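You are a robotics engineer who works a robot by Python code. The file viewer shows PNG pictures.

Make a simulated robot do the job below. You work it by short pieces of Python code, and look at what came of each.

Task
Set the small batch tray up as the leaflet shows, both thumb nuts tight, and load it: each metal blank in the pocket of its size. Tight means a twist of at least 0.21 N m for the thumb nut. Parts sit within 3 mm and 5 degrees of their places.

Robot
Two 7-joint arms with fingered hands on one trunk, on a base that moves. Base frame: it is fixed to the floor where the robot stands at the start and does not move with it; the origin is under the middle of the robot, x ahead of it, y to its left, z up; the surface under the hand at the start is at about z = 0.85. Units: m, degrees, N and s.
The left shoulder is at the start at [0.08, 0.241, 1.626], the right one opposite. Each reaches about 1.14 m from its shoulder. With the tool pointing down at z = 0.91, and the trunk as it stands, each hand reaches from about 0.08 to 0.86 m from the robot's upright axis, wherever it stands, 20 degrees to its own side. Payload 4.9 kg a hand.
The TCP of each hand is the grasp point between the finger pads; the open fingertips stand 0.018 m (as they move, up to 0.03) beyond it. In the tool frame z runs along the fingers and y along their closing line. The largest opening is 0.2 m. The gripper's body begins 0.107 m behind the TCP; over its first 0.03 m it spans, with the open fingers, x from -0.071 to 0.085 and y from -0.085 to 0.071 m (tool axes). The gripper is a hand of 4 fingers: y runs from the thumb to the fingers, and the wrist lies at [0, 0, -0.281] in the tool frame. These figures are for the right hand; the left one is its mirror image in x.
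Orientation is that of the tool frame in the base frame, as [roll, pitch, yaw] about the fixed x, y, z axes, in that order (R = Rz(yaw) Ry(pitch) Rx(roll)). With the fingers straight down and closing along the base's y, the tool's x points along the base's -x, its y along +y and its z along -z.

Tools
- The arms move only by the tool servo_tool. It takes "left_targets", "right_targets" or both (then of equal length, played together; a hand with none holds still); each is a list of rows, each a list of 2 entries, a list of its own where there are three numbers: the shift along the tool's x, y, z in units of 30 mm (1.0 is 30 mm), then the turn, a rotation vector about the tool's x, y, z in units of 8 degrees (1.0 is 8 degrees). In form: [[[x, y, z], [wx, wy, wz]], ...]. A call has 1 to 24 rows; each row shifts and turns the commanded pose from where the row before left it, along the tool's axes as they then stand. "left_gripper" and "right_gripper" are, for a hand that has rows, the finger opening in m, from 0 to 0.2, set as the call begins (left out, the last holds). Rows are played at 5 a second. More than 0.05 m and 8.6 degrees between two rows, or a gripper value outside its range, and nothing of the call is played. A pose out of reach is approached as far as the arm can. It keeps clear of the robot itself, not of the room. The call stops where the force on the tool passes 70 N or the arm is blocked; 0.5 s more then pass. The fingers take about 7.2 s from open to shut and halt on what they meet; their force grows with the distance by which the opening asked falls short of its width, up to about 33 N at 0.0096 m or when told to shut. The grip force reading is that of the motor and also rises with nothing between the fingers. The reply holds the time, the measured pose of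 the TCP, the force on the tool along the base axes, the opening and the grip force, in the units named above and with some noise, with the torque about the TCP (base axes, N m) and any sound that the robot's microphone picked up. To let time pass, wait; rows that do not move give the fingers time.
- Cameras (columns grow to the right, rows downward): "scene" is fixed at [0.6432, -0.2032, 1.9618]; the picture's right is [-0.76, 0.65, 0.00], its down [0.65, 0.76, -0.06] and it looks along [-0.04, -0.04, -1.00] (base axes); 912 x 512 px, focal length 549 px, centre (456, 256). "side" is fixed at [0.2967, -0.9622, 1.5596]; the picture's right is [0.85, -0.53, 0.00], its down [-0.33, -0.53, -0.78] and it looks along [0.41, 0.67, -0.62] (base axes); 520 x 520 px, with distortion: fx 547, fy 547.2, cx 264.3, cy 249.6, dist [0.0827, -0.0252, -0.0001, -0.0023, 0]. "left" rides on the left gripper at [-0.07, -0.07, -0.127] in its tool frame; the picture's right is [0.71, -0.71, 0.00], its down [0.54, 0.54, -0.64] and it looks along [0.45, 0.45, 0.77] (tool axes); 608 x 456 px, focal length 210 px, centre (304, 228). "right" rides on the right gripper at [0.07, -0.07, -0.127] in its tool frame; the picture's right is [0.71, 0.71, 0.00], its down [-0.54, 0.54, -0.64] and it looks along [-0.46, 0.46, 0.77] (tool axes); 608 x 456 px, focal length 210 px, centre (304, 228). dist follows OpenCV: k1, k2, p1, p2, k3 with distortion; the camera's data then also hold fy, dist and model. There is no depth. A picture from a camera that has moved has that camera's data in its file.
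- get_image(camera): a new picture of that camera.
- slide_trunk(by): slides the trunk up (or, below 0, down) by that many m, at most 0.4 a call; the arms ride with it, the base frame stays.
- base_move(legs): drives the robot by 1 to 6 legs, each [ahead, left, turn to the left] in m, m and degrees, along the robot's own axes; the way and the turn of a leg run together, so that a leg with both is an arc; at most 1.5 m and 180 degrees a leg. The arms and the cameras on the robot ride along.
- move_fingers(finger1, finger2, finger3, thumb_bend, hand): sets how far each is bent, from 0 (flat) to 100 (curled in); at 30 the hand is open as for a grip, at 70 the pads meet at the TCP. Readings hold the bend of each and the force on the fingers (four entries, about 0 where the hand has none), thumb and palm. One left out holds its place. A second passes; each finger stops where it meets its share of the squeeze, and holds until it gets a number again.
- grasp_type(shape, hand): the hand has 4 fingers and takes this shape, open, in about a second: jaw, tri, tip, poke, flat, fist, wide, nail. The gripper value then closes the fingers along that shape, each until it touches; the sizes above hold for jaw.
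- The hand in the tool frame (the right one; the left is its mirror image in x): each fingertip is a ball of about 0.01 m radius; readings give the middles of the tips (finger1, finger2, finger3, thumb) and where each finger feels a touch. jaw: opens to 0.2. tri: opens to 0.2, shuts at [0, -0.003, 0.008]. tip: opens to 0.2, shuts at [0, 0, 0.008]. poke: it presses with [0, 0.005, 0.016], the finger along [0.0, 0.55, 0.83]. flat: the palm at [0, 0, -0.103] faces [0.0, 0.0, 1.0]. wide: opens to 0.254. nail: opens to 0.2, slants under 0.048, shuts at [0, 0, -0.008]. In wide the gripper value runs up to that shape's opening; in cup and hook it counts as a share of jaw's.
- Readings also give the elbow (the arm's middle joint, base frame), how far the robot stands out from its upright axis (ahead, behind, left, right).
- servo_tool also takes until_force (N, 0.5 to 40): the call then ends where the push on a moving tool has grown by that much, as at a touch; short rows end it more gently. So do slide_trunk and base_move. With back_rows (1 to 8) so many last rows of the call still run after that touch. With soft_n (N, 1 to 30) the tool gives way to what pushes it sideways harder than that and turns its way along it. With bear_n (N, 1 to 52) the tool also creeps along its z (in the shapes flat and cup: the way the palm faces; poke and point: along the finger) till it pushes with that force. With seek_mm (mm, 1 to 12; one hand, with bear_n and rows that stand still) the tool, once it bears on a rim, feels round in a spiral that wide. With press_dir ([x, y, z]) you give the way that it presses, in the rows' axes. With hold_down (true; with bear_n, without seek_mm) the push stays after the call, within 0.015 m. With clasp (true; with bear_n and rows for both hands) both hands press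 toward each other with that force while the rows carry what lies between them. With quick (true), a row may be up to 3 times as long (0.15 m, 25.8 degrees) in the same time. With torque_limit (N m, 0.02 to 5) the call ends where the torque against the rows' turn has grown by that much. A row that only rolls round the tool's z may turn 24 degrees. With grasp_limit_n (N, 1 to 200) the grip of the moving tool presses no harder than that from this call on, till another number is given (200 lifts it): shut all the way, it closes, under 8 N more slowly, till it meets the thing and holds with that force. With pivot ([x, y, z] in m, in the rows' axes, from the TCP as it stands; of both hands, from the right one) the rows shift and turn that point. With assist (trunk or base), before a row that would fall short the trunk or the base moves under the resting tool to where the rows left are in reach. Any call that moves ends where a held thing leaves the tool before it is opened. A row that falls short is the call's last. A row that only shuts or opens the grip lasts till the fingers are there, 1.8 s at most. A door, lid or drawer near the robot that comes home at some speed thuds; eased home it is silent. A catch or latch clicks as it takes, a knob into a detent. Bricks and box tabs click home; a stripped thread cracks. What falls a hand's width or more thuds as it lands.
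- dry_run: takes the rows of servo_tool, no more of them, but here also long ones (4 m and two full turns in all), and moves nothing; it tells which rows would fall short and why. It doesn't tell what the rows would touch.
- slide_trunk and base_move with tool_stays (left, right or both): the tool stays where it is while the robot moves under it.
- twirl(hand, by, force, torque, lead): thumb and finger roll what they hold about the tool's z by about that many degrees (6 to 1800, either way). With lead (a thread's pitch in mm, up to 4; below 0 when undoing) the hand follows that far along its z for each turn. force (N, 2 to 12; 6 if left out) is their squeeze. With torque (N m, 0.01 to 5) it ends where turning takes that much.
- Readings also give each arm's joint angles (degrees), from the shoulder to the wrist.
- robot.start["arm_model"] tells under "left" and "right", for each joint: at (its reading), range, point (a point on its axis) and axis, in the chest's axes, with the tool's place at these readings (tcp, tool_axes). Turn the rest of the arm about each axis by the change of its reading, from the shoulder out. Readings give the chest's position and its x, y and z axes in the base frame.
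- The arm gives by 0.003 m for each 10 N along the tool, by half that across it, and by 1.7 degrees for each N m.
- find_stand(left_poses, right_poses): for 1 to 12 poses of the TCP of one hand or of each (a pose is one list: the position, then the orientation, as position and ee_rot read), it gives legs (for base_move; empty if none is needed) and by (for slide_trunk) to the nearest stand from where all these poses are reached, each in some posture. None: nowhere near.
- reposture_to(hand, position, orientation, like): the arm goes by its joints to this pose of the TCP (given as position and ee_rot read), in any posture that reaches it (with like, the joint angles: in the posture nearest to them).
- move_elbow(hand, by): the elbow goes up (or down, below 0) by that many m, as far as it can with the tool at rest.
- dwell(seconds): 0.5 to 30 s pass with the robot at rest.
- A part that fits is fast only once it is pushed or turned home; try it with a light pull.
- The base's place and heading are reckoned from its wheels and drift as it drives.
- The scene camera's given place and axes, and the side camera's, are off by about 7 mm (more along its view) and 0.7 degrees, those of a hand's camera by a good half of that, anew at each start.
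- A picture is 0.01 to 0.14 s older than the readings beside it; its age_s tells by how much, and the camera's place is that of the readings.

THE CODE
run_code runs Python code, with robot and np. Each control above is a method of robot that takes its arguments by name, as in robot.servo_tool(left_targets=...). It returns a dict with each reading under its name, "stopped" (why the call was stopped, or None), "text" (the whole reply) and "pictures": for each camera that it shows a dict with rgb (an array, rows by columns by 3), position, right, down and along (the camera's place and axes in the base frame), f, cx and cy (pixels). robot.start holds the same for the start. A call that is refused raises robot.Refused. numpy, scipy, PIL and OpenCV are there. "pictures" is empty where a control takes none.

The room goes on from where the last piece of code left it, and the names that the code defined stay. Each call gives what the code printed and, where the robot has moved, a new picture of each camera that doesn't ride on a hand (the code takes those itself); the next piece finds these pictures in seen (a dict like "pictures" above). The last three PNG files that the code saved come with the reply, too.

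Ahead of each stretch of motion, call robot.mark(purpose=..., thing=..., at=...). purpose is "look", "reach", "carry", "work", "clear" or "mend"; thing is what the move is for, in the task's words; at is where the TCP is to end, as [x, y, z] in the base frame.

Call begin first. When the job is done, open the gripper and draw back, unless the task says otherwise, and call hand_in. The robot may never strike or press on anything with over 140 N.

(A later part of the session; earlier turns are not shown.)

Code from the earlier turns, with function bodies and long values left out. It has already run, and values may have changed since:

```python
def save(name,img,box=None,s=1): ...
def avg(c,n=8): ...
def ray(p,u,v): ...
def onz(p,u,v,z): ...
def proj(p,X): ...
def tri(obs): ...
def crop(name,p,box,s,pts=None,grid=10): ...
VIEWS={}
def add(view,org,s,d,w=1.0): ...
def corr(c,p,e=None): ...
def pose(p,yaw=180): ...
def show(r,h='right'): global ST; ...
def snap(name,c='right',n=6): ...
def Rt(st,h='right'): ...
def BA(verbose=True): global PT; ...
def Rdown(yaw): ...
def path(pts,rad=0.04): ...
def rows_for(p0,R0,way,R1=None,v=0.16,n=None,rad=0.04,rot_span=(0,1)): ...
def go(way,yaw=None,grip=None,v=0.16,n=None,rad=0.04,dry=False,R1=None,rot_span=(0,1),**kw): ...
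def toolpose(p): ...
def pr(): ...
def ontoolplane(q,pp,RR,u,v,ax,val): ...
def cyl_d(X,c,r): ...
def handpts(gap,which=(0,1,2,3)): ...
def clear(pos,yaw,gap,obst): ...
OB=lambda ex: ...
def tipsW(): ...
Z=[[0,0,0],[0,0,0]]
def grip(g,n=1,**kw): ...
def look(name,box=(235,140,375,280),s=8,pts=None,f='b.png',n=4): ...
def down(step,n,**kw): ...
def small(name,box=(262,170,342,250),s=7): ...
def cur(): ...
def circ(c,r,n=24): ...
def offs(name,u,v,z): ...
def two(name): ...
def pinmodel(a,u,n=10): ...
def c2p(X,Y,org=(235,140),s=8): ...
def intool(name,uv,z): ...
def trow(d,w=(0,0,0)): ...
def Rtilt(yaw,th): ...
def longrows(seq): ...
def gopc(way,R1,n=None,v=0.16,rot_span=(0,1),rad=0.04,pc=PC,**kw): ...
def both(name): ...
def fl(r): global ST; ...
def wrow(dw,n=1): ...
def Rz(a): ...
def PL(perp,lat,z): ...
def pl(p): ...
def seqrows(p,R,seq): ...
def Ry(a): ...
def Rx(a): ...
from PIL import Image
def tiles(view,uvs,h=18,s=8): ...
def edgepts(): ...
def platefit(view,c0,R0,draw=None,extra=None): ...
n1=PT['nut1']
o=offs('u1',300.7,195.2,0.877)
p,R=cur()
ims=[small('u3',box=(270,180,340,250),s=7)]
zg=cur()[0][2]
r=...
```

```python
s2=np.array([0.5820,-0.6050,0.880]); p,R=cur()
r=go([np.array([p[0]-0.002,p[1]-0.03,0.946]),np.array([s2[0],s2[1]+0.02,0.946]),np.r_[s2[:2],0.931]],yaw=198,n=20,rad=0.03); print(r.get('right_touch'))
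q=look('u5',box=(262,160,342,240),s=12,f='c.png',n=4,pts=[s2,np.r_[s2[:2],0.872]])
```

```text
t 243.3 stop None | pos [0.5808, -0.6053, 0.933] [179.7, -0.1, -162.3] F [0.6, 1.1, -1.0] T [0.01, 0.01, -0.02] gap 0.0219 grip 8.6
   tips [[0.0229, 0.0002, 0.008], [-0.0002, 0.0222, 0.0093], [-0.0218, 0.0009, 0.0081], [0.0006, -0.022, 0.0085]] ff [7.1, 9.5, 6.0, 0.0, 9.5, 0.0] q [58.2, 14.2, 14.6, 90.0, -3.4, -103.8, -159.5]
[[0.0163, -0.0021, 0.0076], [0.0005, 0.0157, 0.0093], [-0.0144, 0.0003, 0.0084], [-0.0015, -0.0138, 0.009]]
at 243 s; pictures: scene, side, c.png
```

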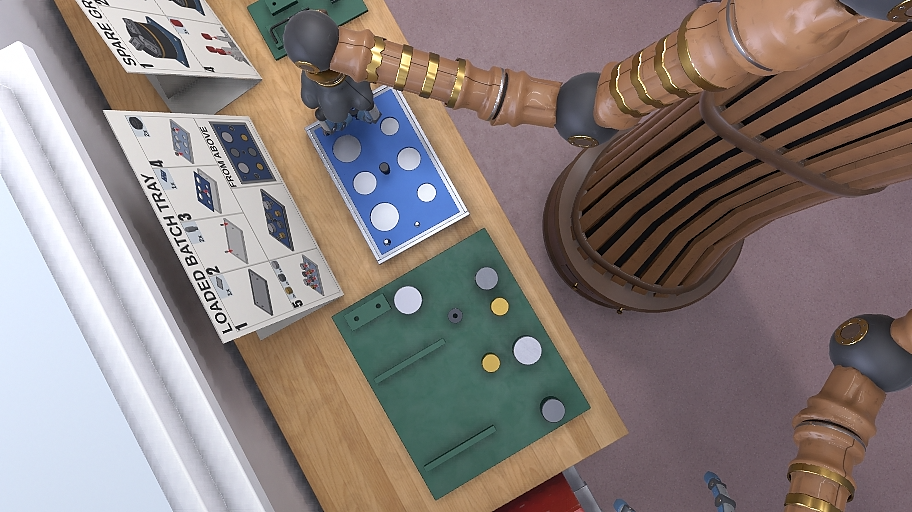

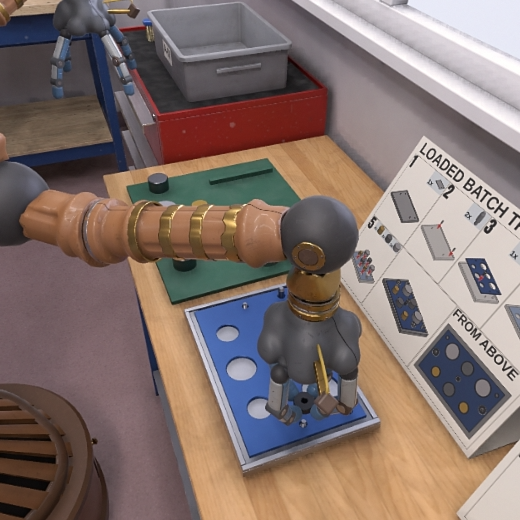

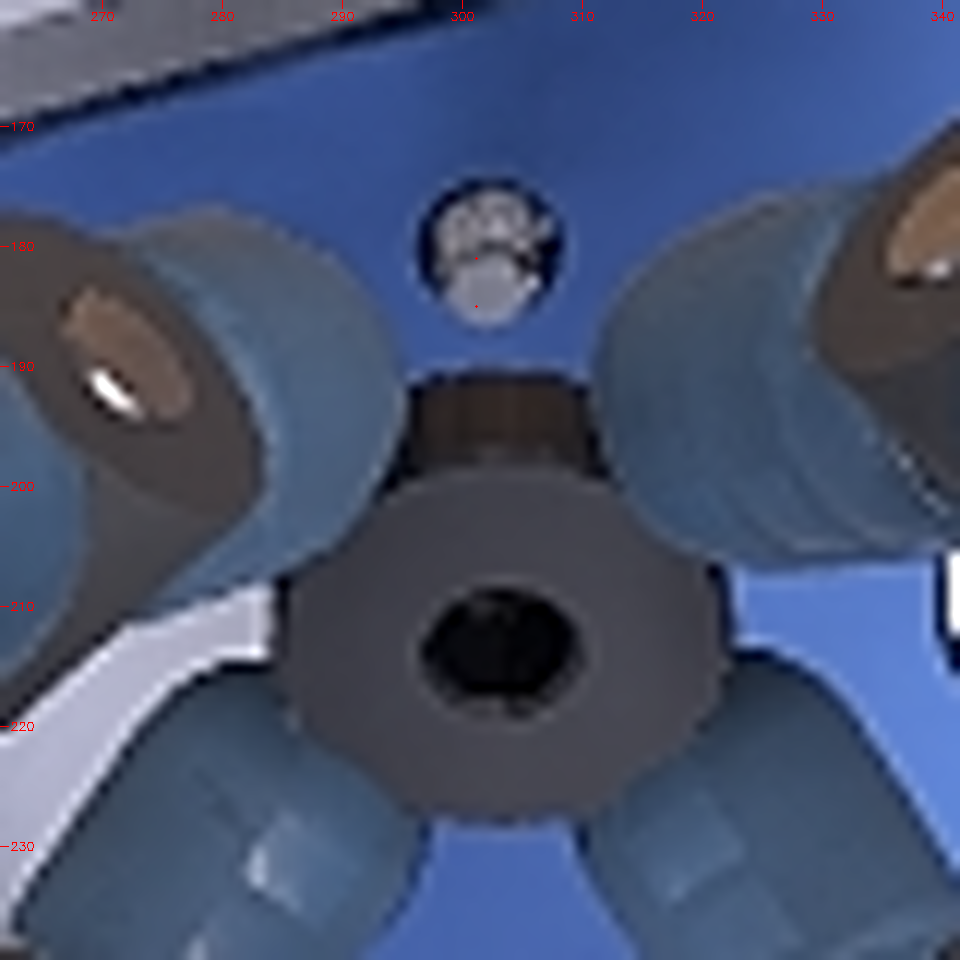

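```python
pv=VIEWS['u5'][1]; tp,tR=toolpose(pv); q=corr('right',pv)
nt=ontoolplane(q,tp,tR,303.25,213.9,2,0.004); o=offs('u5',302.1,183.8,0.880); o_b=offs('u5',302.3,180.3,0.872)
nb=tR@(nt+[0,0,0.018]); p,R=cur(); print(nt,o,o_b,nb,p+o)
S2=p+o
r=go([np.r_[p[:2]+o[:2]-(tR@nt)[:2],0.9045]],yaw=197.7,n=4)
r=down(0.001,9,until_force=3); print(r.get('right_touch'), r.get('heard'))
q=look('u6',box=(262,160,342,240),s=12,f='c.png',n=3)
ps=snap('su6','side',4); crop('a.png',corr('side',ps),(275,390,335,445),16,pts=proj(corr('side',ps),np.r_[S2[:2],0.880]))
```

```text
[0.0013 0.0003 0.004 ] [-0.0004 -0.0003 -0.0515] [-0.0003  0.0003 -0.0595] [-0.0014 -0.     -0.022 ] [ 0.5805 -0.6056  0.8807]
t 244.3 stop None | pos [0.5816, -0.6051, 0.9049] [180.0, 0.1, -162.3] F [0.7, -0.5, -0.4] T [0.0, -0.02, 0.02] gap 0.0219 grip 8.0
   tips [[0.0229, 0.0002, 0.008], [-0.0002, 0.0222, 0.0093], [-0.0218, 0.0009, 0.0081], [0.0006, -0.022, 0.0085]] ff [7.1, 9.5, 6.0, 0.1, 9.4, 0.1] q [58.2, 13.7, 14.7, 86.8, -3.2, -99.8, -159.2]
t 246.1 stop stopped in row 6 (right hand): the force on the tool changed by as much as was asked; the commanded pose now lies on the row's line, as far along as the tool got | pos [0.5819, -0.6056, 0.8991] [-179.9, 0.2, -162.3] F [0.2, -2.3, -1.4] T [0.01, -0.04, 0.01] gap 0.0216 grip 8.2
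   tips [[0.0221, -0.0019, 0.0082], [-0.0004, 0.0211, 0.009], [-0.0218, 0.0009, 0.0081], [0.0006, -0.022, 0.0085]] ff [7.2, 8.8, 5.5, 0.0, 10.3, 0.0] q [58.2, 13.5, 14.7, 86.4, -3.2, -99.0, -159.2]
[[0.0159, -0.0016, 0.0084], [0.0007, 0.0144, 0.0085], [-0.0137, 0.0, 0.0078], [-0.0004, -0.0145, 0.0096]] None
at 246 s; pictures: scene, side, c.png, a.png
```

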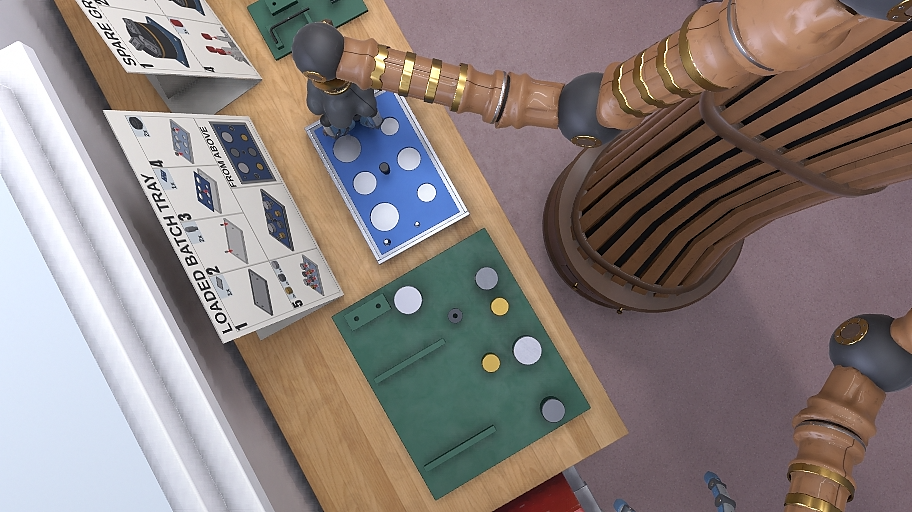

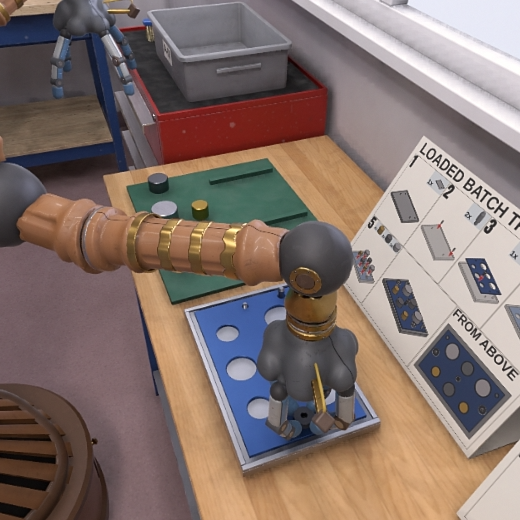

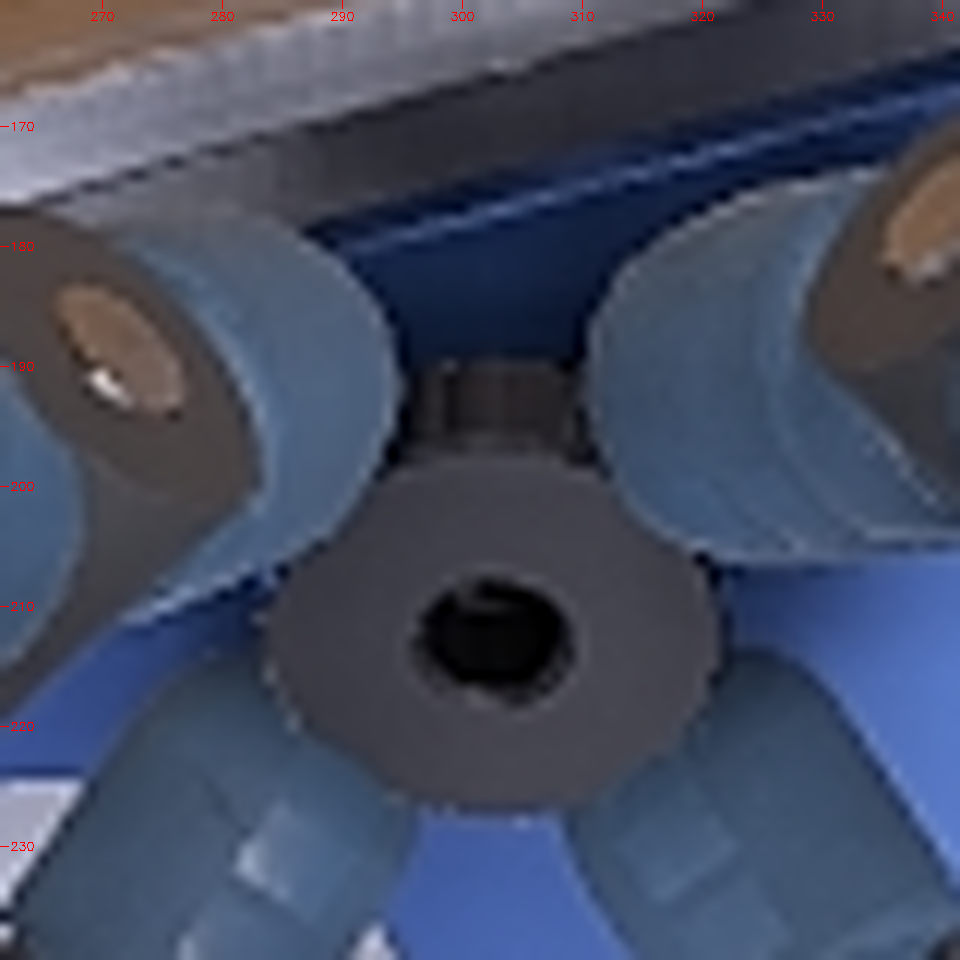

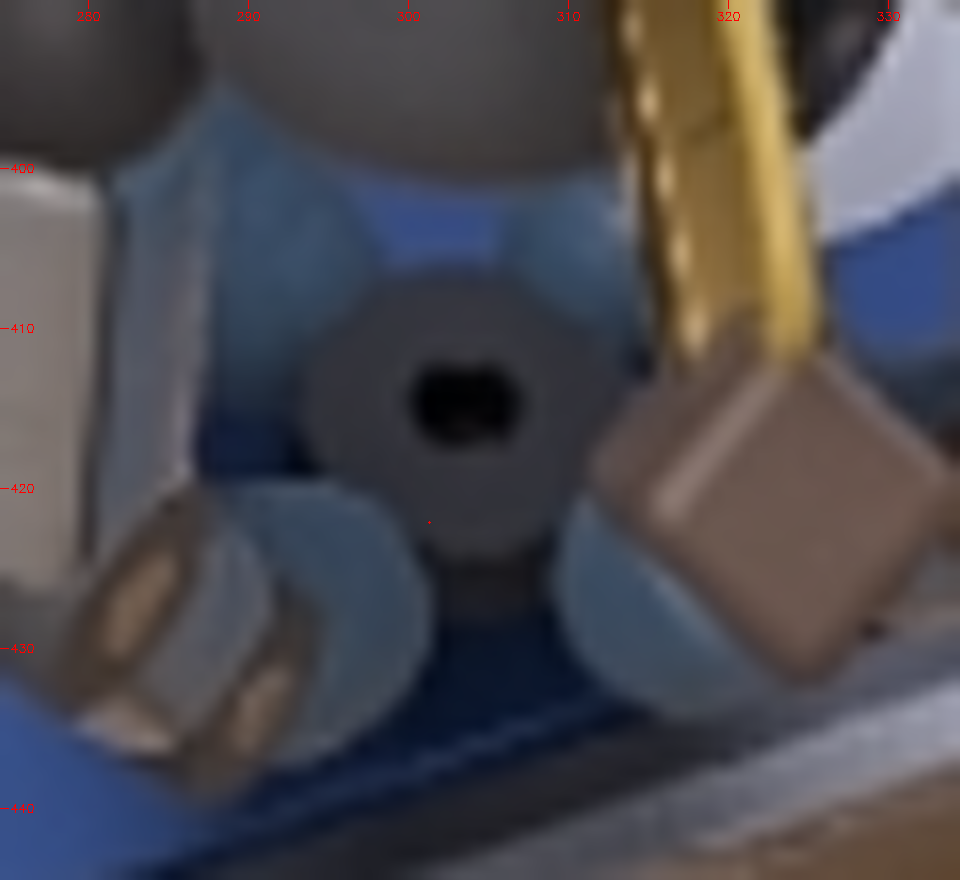

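```python
robot.mark(purpose='work',thing='thumb nut',at=[0.582,-0.606,0.894])
def roll(a): return [[0,0,0],[0,0,a/8]]
r=show(robot.servo_tool(right_targets=wrow([0,-0.0007,0],1)+[roll(12)]+[roll(23.5)]*13,bear_n=2,torque_limit=0.15)); print(r.get('right_touch'), r.get('heard'))
q=look('u7',box=(262,160,342,240),s=12,f='c.png',n=3); print(cur()[0])
ps=snap('su7','side',4); crop('a.png',corr('side',ps),(275,390,335,445),16,pts=proj(corr('side',ps),np.r_[S2[:2],0.880]))
```

```text
t 251.3 stop None | pos [0.5813, -0.6052, 0.8962] [-179.9, -0.2, -119.7] F [-0.6, -0.5, 1.5] T [-0.01, 0.06, 0.0] gap 0.0222 grip 7.6
   tips [[0.0234, 0.0001, 0.0088], [0.001, 0.022, 0.0084], [-0.0208, 0.0003, 0.0074], [0.0006, -0.022, 0.0085]] ff [8.0, 10.2, 4.8, 0.1, 9.0, 0.0] q [22.4, 23.5, 65.7, 86.0, -21.3, -95.4, 142.8]
[[0.0164, -0.0001, 0.0097], [0.0012, 0.0141, 0.0088], [-0.0129, 0.0012, 0.0068], [-0.0001, -0.0141, 0.0084]] None
[ 0.5814 -0.6055  0.8965]
at 251 s; pictures: scene, side, c.png, a.png
```

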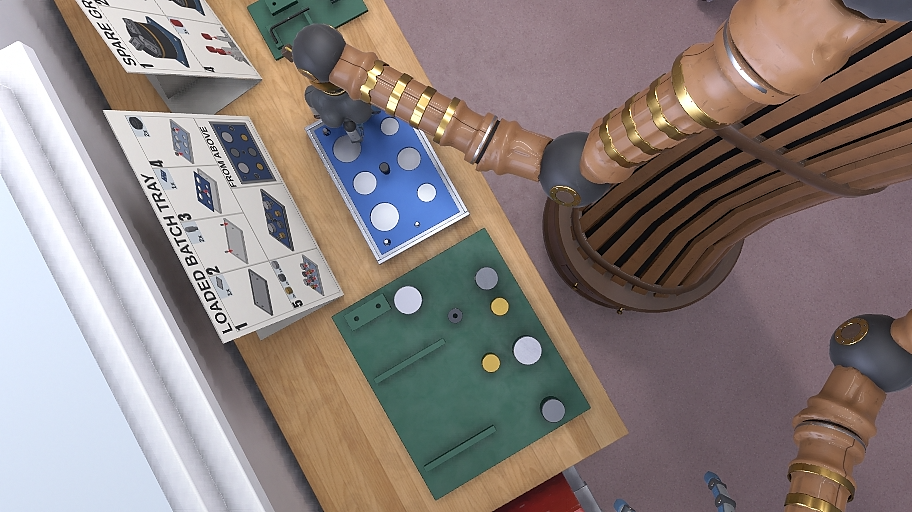

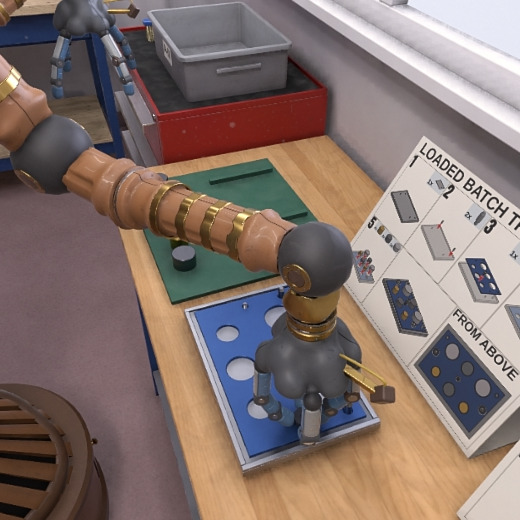

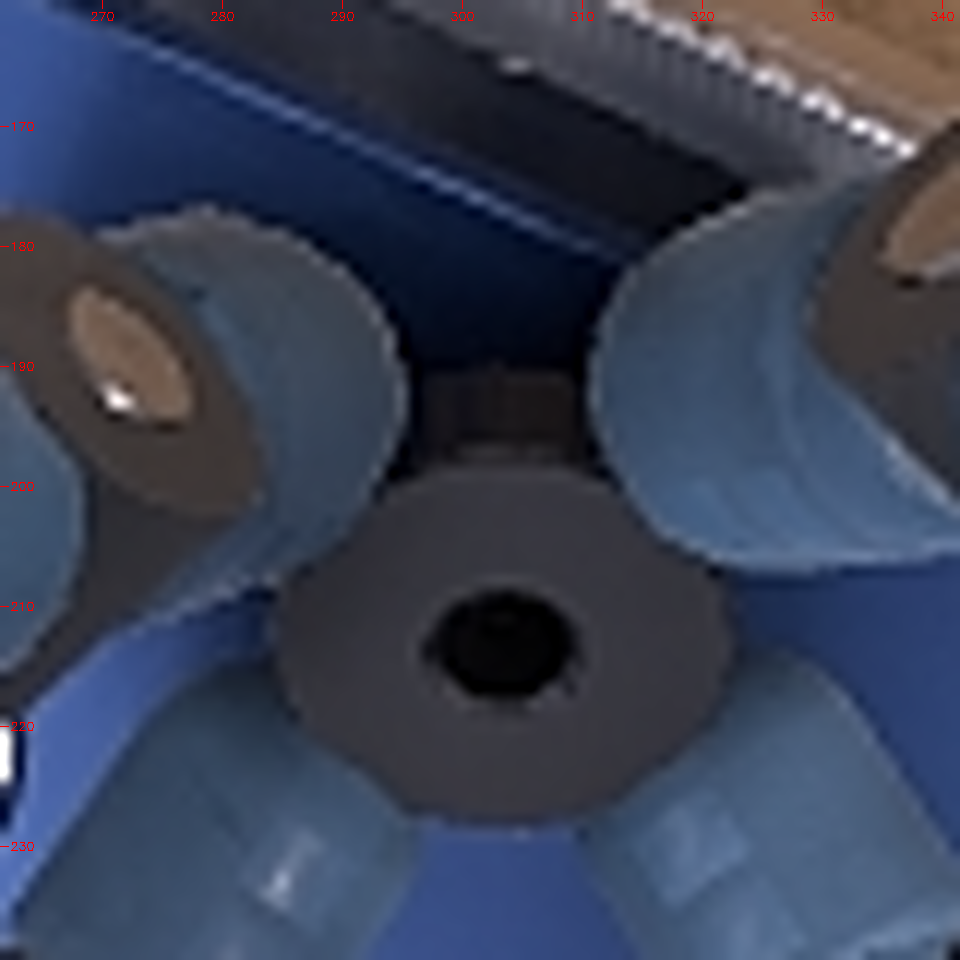

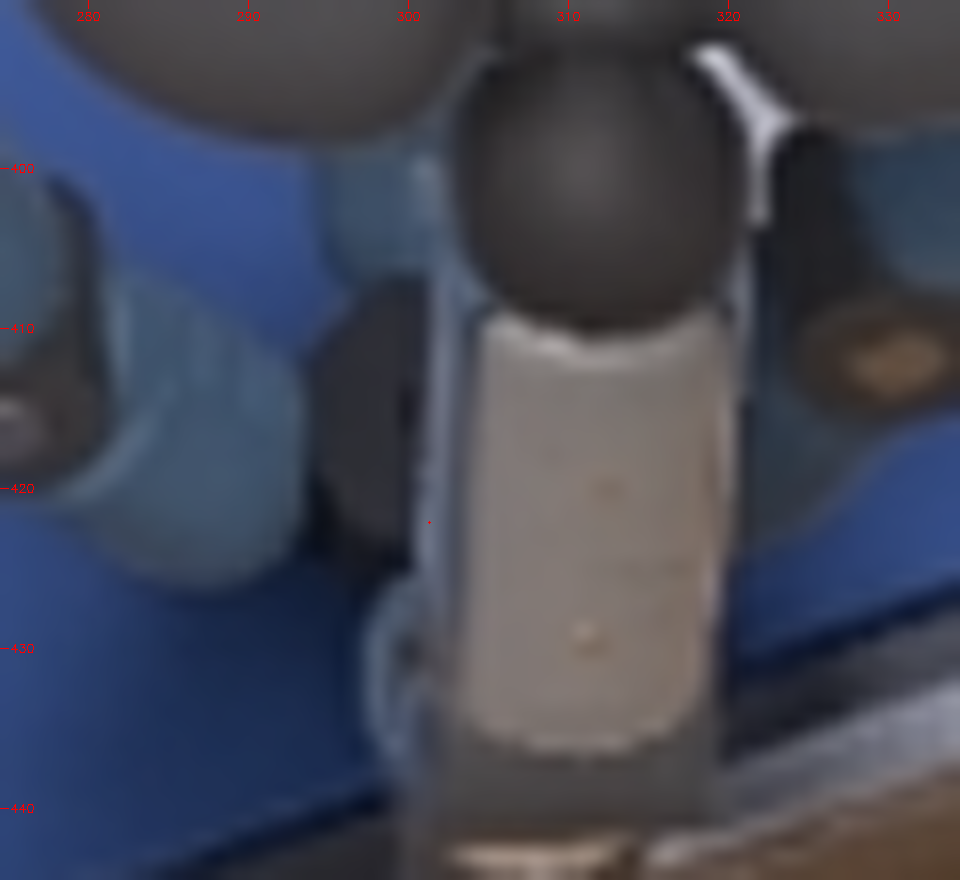

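```python
r=grip(0.038,n=1,grasp_limit_n=200)
r=show(robot.servo_tool(right_targets=[roll(-23.5)]*12+[roll(-10)]))
q=look('u8',box=(262,170,342,250),s=12,f='c.png',n=4,pts=[np.r_[cur()[0][:2],0.8925]]); print(cur()[0])
ps=snap('su8','side',4); crop('a.png',corr('side',ps),(275,390,335,445),16,pts=proj(corr('side',ps),np.r_[S2[:2],0.880]))
```

```text
t 252.6 stop None | pos [0.5815, -0.6052, 0.8958] [-179.7, -0.2, -119.5] F [-0.4, 0.5, -0.3] T [0.02, 0.01, -0.01] gap 0.0385 grip 0.1
   tips [[0.0287, 0.0009, 0.008], [-0.0006, 0.0284, 0.0083], [-0.0282, -0.0005, 0.0082], [-0.0005, -0.0291, 0.0088]] ff [0.0, 0.1, 0.0, 0.0, 0.1, 0.0] q [22.4, 23.4, 65.7, 86.0, -21.2, -95.4, 142.5]
t 255.8 stop None | pos [0.5824, -0.6066, 0.8962] [-179.9, -0.1, 172.5] F [0.1, -0.2, 1.1] T [0.03, 0.01, -0.02] gap 0.0385 grip 0.0
   tips [[0.0287, 0.0009, 0.008], [-0.0006, 0.0284, 0.0083], [-0.0296, -0.0007, 0.008], [-0.0005, -0.0291, 0.0088]] ff [0.0, 0.1, 0.0, 0.0, 0.1, 0.0] q [56.7, 13.8, 16.5, 85.7, -3.9, -98.8, -134.4]
[ 0.5828 -0.6063  0.8962]
at 256 s; pictures: scene, side, c.png, a.png
```

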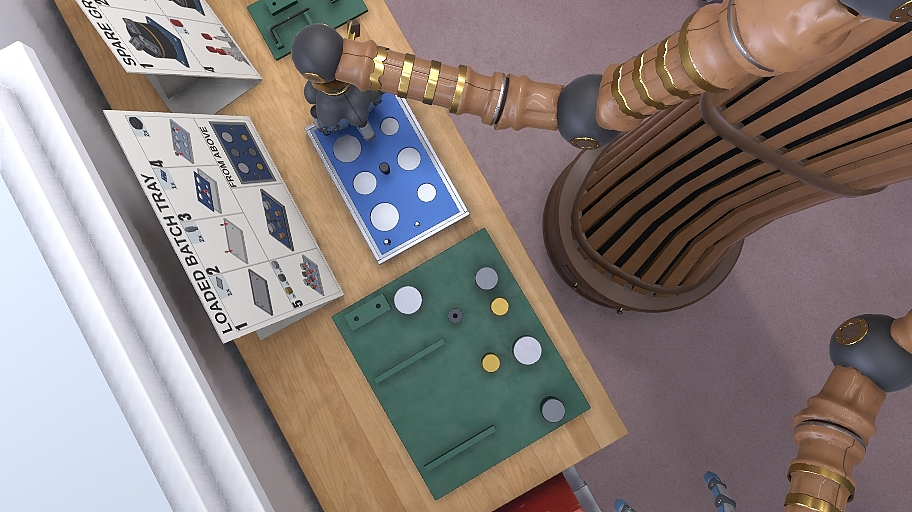

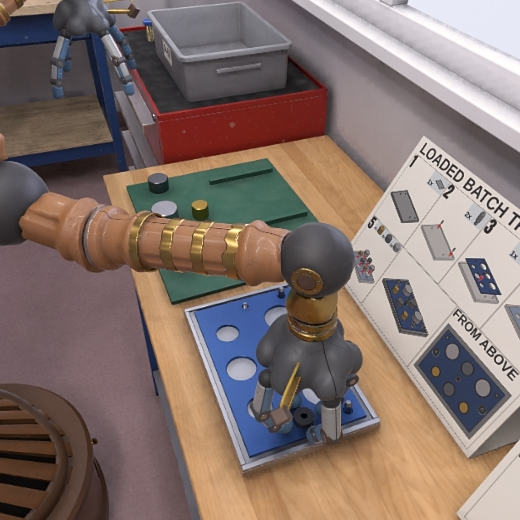

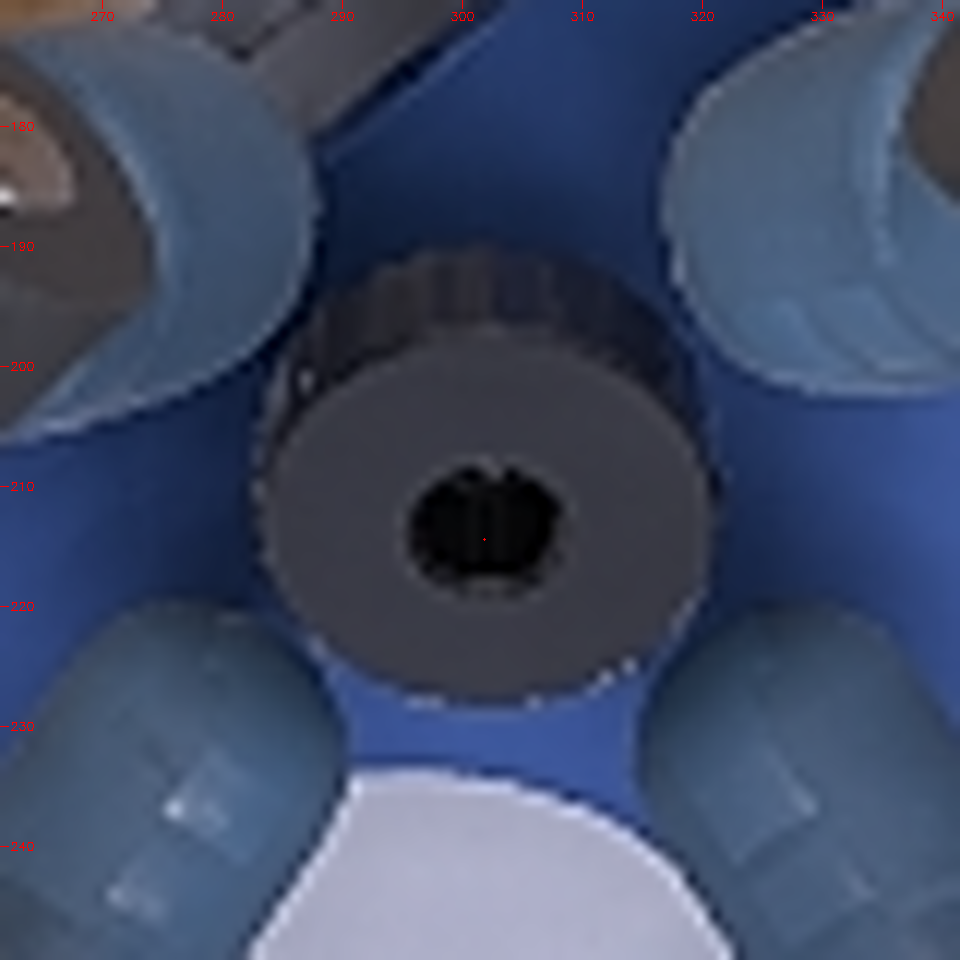

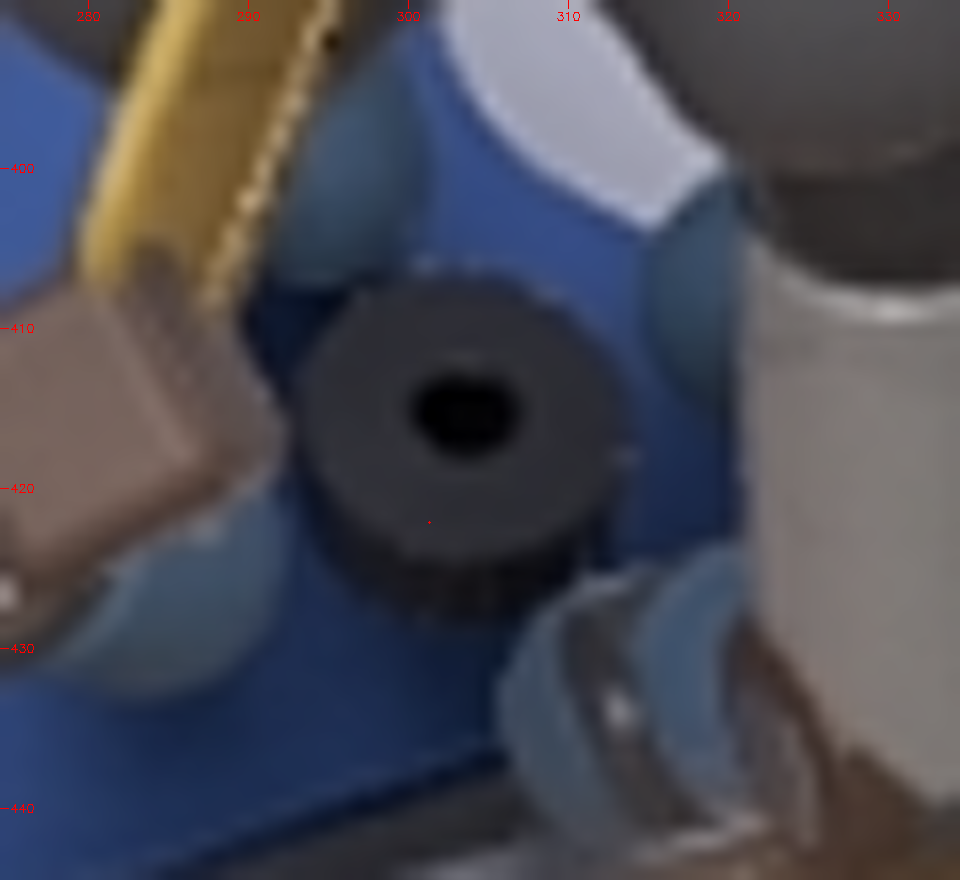

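```python
def sidenut(name,box=(285,400,325,435),s=12):
    ps=snap(name,'side',4); return crop(None,ps,box,s)
def regrip(lim=14):
    r=grip(0.0,n=1,grasp_limit_n=lim); return r
def stroke(n=12,tl=0.15):
    r=show(robot.servo_tool(right_targets=[roll(23.5)]*n,bear_n=2,torque_limit=tl)); print(r.get('heard')); return r
def wind(n=12):
    r=grip(0.038,n=1,grasp_limit_n=200)
    return show(robot.servo_tool(right_targets=[roll(-23.5)]*n))
regrip(); r=stroke(11)
ims=[crop(None,VIEWS['su8'][1],(285,400,325,435),12),sidenut('su9')]
if r['stopped'] is None:
    wind(11); ims.append(sidenut('su10'))
q=look('u10',box=(262,170,342,250),s=12,f='c.png',n=4,pts=[np.r_[cur()[0][:2],0.8915]]); print(cur()[0])
Image.fromarray(np.hstack(ims)).save('a.png')
```

```text
t 257.7 stop None | pos [0.5822, -0.6069, 0.896] [-179.7, -0.2, 172.2] F [2.0, -2.9, -0.5] T [-0.09, -0.02, 0.01] gap 0.0257 grip 14.0
   tips [[0.0223, 0.0003, 0.0068], [-0.0001, 0.0209, 0.0072], [-0.021, 0.0004, 0.0066], [0.0003, -0.0214, 0.0081]] ff [11.2, 12.2, 12.0, 0.0, 14.7, 0.0] q [56.6, 13.7, 16.5, 85.9, -4.0, -98.8, -134.1]
t 261.8 stop None | pos [0.581, -0.6055, 0.8953] [-179.9, -0.1, -86.3] F [-2.8, -0.5, 0.5] T [-0.01, 0.03, 0.04] gap 0.0254 grip 13.7
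   tips [[0.0224, 0.0012, 0.0073], [-0.0006, 0.0221, 0.0084], [-0.021, 0.0004, 0.0066], [0.0002, -0.0211, 0.0076]] ff [12.1, 14.9, 10.9, 0.0, 13.6, 0.1] q [27.9, 20.0, 56.2, 85.6, -16.5, -96.6, 113.2]
None
t 263.1 stop None | pos [0.5819, -0.6046, 0.8939] [-179.9, 0.0, -85.9] F [-0.8, 0.1, 0.0] T [-0.01, -0.02, -0.01] gap 0.0386 grip 0.1
   tips [[0.0274, 0.0008, 0.0081], [0.0004, 0.0292, 0.0081], [-0.0285, 0.0013, 0.0081], [-0.0002, -0.0282, 0.0081]] ff [0.0, 0.0, 0.0, 0.1, 0.1, 0.0] q [27.9, 20.0, 56.2, 85.5, -16.4, -96.5, 113.0]
t 265.9 stop None | pos [0.5812, -0.6047, 0.8928] [-179.8, 0.3, 172.7] F [-0.2, -0.5, -1.3] T [-0.02, 0.01, 0.01] gap 0.0389 grip 0.0
   tips [[0.0274, 0.0008, 0.0081], [0.0004, 0.0292, 0.0081], [-0.0285, 0.0013, 0.0081], [-0.0002, -0.0291, 0.0074]] ff [0.1, 0.0, 0.1, 0.1, 0.1, 0.1] q [57.2, 13.3, 15.9, 85.9, -3.3, -98.2, -134.5]
[ 0.5816 -0.6046  0.8935]
at 266 s; pictures: scene, side, c.png, a.png
```

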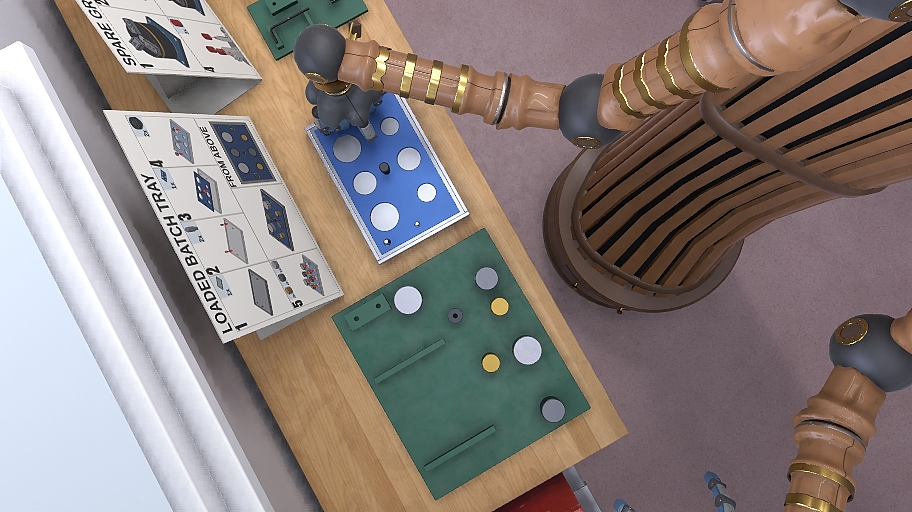

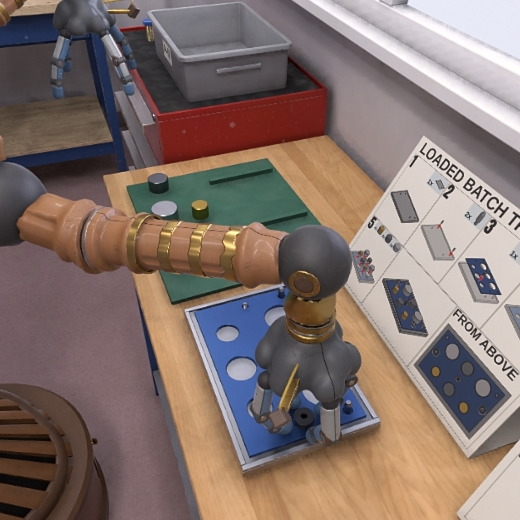

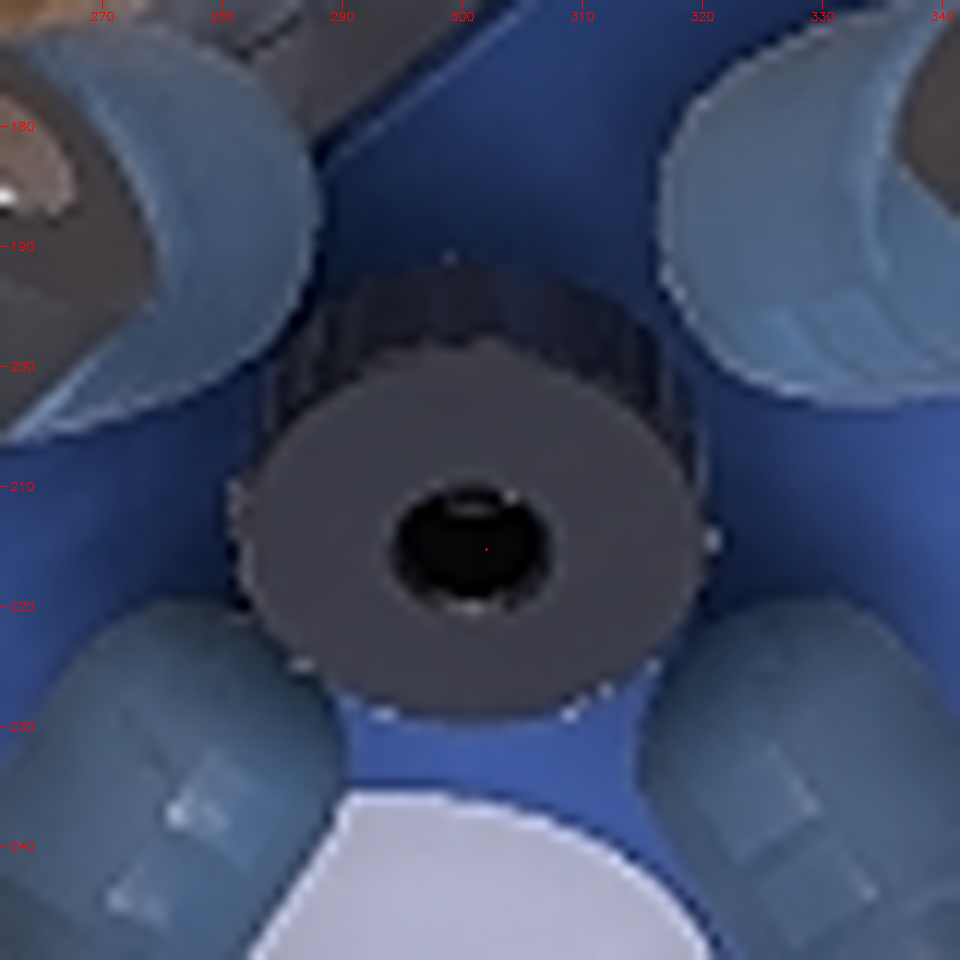

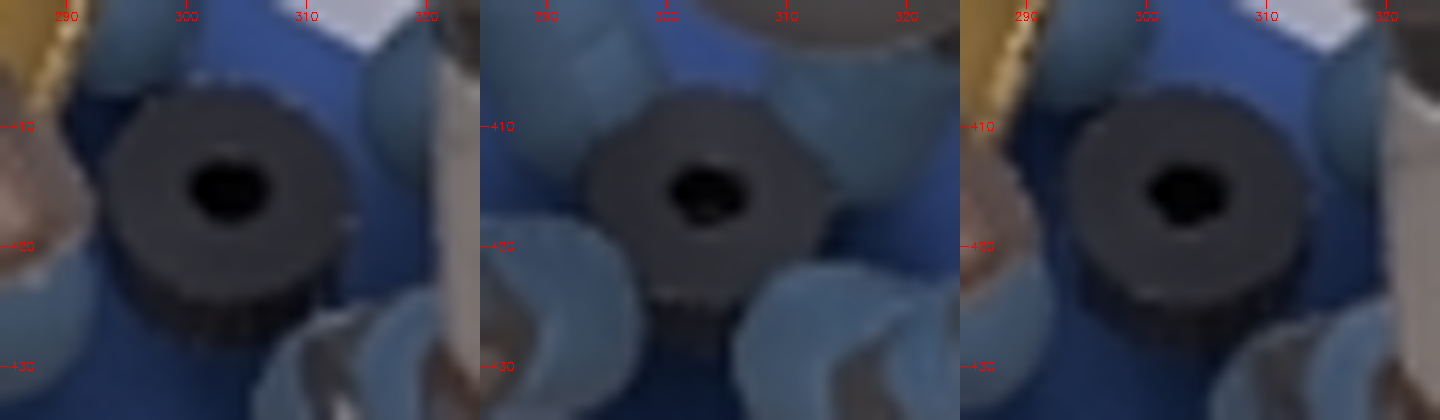

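```python
def regrip(lim=10,d=(0,0,0)):
    if np.any(d): return show(robot.servo_tool(right_targets=wrow(d,1)+[Z]*3,right_gripper=0.0,grasp_limit_n=lim))
    return grip(0.0,n=1,grasp_limit_n=lim)
def stroke(n=14,a=18.5,tl=0.15):
    r=show(robot.servo_tool(right_targets=[roll(a)]*n,torque_limit=tl)); print(r.get('heard')); return r
regrip(10,(0.0005,-0.0008,0.0012)); r=stroke()
ims=[crop(None,VIEWS['su10'][1],(285,400,325,435),12),sidenut('su11')]
if r['stopped'] is None:
    wind(11); ims.append(sidenut('su12'))
q=look('u12',box=(262,170,342,250),s=12,f='c.png',n=4,pts=[np.r_[cur()[0][:2],0.8905]]); print(cur()[0])
Image.fromarray(np.hstack(ims)).save('a.png')
```

```text
t 267.1 stop None | pos [0.5837, -0.6051, 0.8939] [-179.9, 0.3, 172.4] F [-0.3, 0.9, -0.2] T [0.0, 0.01, -0.02] gap 0.0272 grip 6.4
   tips [[0.0251, -0.0008, 0.0076], [-0.0009, 0.0211, 0.0077], [-0.021, 0.0002, 0.0069], [-0.0001, -0.0235, 0.0081]] ff [6.0, 6.4, 4.7, 0.1, 6.4, 0.1] q [57.2, 13.5, 15.9, 85.8, -3.4, -98.2, -134.2]
t 270.3 stop None | pos [0.5811, -0.6061, 0.8947] [-179.8, 0.0, -86.8] F [-3.7, 1.9, 1.2] T [0.02, 0.03, 0.03] gap 0.0254 grip 10.1
   tips [[0.0235, 0.0005, 0.0081], [0.0, 0.0217, 0.0075], [-0.0212, 0.0002, 0.0078], [0.0007, -0.0223, 0.0083]] ff [8.1, 9.9, 6.8, 0.0, 7.8, 0.0] q [28.2, 19.7, 55.8, 85.7, -16.0, -96.6, 114.0]
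None
t 271.5 stop None | pos [0.5812, -0.6063, 0.8952] [-179.8, -0.2, -86.5] F [-0.8, -0.6, -0.3] T [-0.01, -0.01, 0.0] gap 0.0381 grip 0.0
   tips [[0.0291, -0.0002, 0.0074], [-0.0001, 0.0291, 0.0078], [-0.0292, 0.0003, 0.0075], [0.0001, -0.0279, 0.0077]] ff [0.0, 0.0, 0.1, 0.1, 0.1, 0.0] q [28.2, 19.8, 55.6, 85.7, -16.1, -96.6, 113.9]
t 274.5 stop None | pos [0.5812, -0.6061, 0.8951] [179.9, 0.2, 172.0] F [0.4, 0.0, -0.4] T [0.0, 0.02, 0.0] gap 0.0381 grip 0.0
   tips [[0.029, 0.0, 0.0076], [-0.0001, 0.0291, 0.0078], [-0.0292, 0.0003, 0.0075], [0.0001, -0.0279, 0.0077]] ff [0.0, 0.0, 0.1, 0.1, 0.0, 0.0] q [57.8, 13.8, 15.4, 85.5, -3.2, -98.6, -133.8]
[ 0.582  -0.6055  0.8952]
at 275 s; pictures: scene, side, c.png, a.png
```

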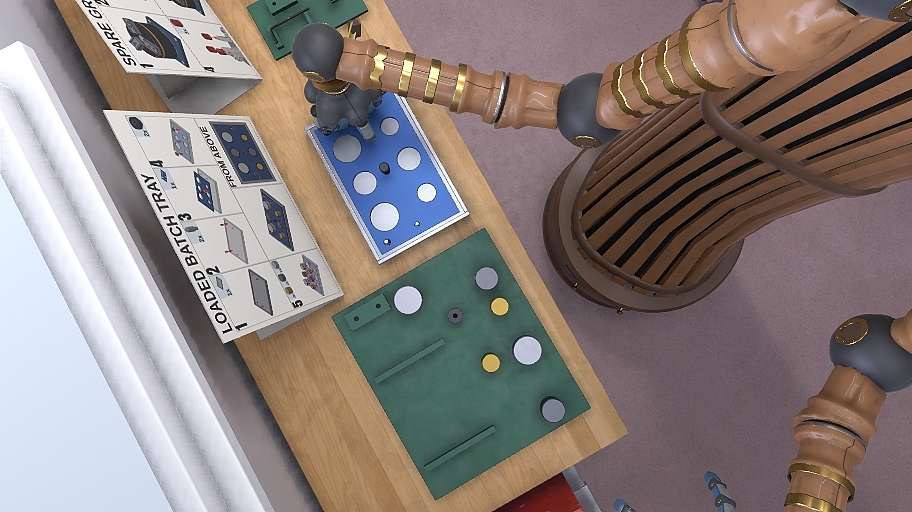

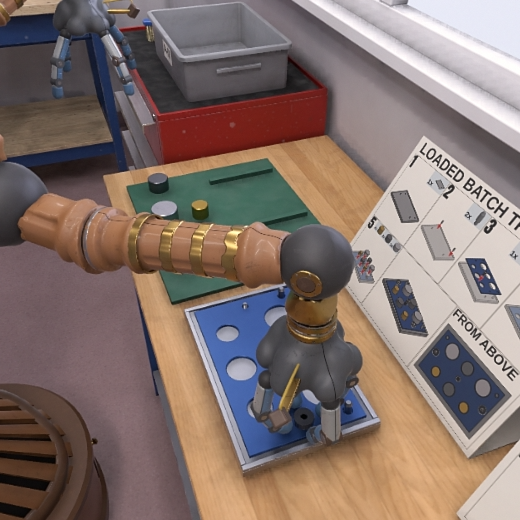

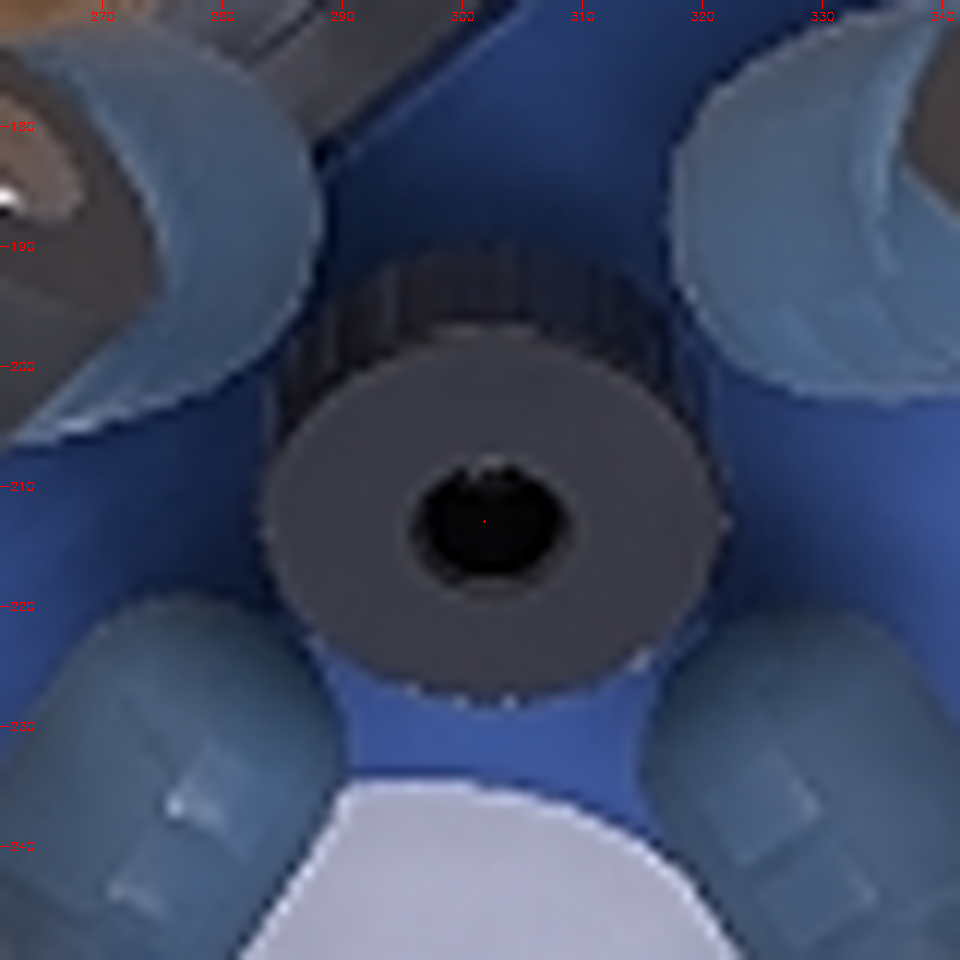

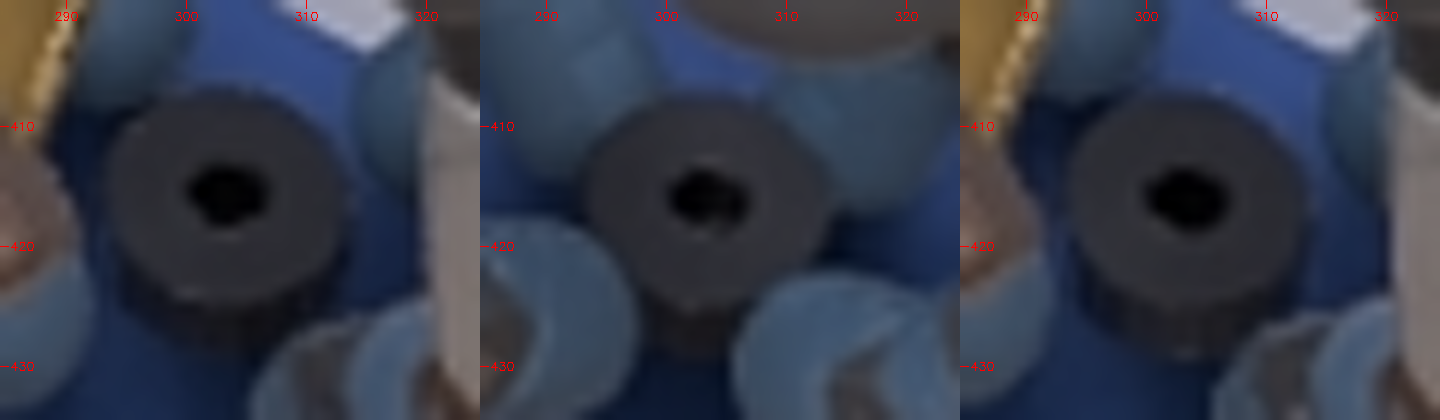

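```python
regrip(10,(-0.0005,0.0003,-0.0007)); r=stroke()
ims=[crop(None,VIEWS['su12'][1],(285,400,325,435),12),sidenut('su13')]
if r['stopped'] is None:
    wind(11); ims.append(sidenut('su14'))
q=look('u14',box=(262,170,342,250),s=12,f='c.png',n=4,pts=[np.r_[cur()[0][:2],0.890]]); print(cur()[0])
Image.fromarray(np.hstack(ims)).save('a.png')
```

```text
t 276.6 stop None | pos [0.5811, -0.6058, 0.8945] [180.0, 0.2, 171.9] F [-1.1, -1.3, 0.3] T [-0.05, 0.0, 0.04] gap 0.0234 grip 9.4
   tips [[0.0217, 0.0, 0.0096], [-0.0009, 0.0205, 0.009], [-0.0208, -0.0005, 0.008], [-0.0001, -0.0228, 0.0076]] ff [10.0, 7.1, 9.6, 0.0, 9.2, 0.0] q [57.8, 13.7, 15.4, 85.6, -3.3, -98.6, -133.7]
t 279.9 stop None | pos [0.5813, -0.6056, 0.8941] [-179.8, -0.1, -87.5] F [-4.5, 1.5, 0.2] T [0.02, 0.07, 0.02] gap 0.0234 grip 9.8
   tips [[0.0217, 0.0, 0.0096], [0.0007, 0.0223, 0.0075], [-0.0212, 0.0018, 0.009], [0.0, -0.0208, 0.0082]] ff [10.5, 9.9, 10.4, 0.0, 8.9, 0.1] q [28.7, 19.6, 54.9, 85.6, -15.7, -96.7, 115.0]
None
t 281.5 stop None | pos [0.5821, -0.6058, 0.8934] [-179.7, 0.0, -87.1] F [-0.7, 0.4, 0.1] T [-0.02, 0.02, -0.02] gap 0.0378 grip 0.0
   tips [[0.0289, -0.0001, 0.0083], [-0.0007, 0.0293, 0.0083], [-0.0294, 0.0, 0.0078], [0.0004, -0.0293, 0.0079]] ff [0.0, 0.1, 0.0, 0.0, 0.1, 0.1] q [28.8, 19.6, 54.8, 85.6, -15.7, -96.7, 114.6]
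t 284.2 stop None | pos [0.5814, -0.606, 0.8941] [180.0, 0.3, 171.6] F [-0.3, 0.9, 0.6] T [-0.02, 0.01, 0.02] gap 0.0378 grip 0.0
   tips [[0.0289, -0.0001, 0.0083], [-0.0007, 0.0293, 0.0083], [-0.0294, 0.0, 0.0078], [0.0004, -0.0293, 0.0079]] ff [0.0, 0.0, 0.0, 0.1, 0.0, 0.1] q [57.9, 13.5, 15.1, 85.9, -3.2, -98.4, -133.3]
[ 0.5821 -0.6057  0.8938]
at 284 s; pictures: scene, side, c.png, a.png
```

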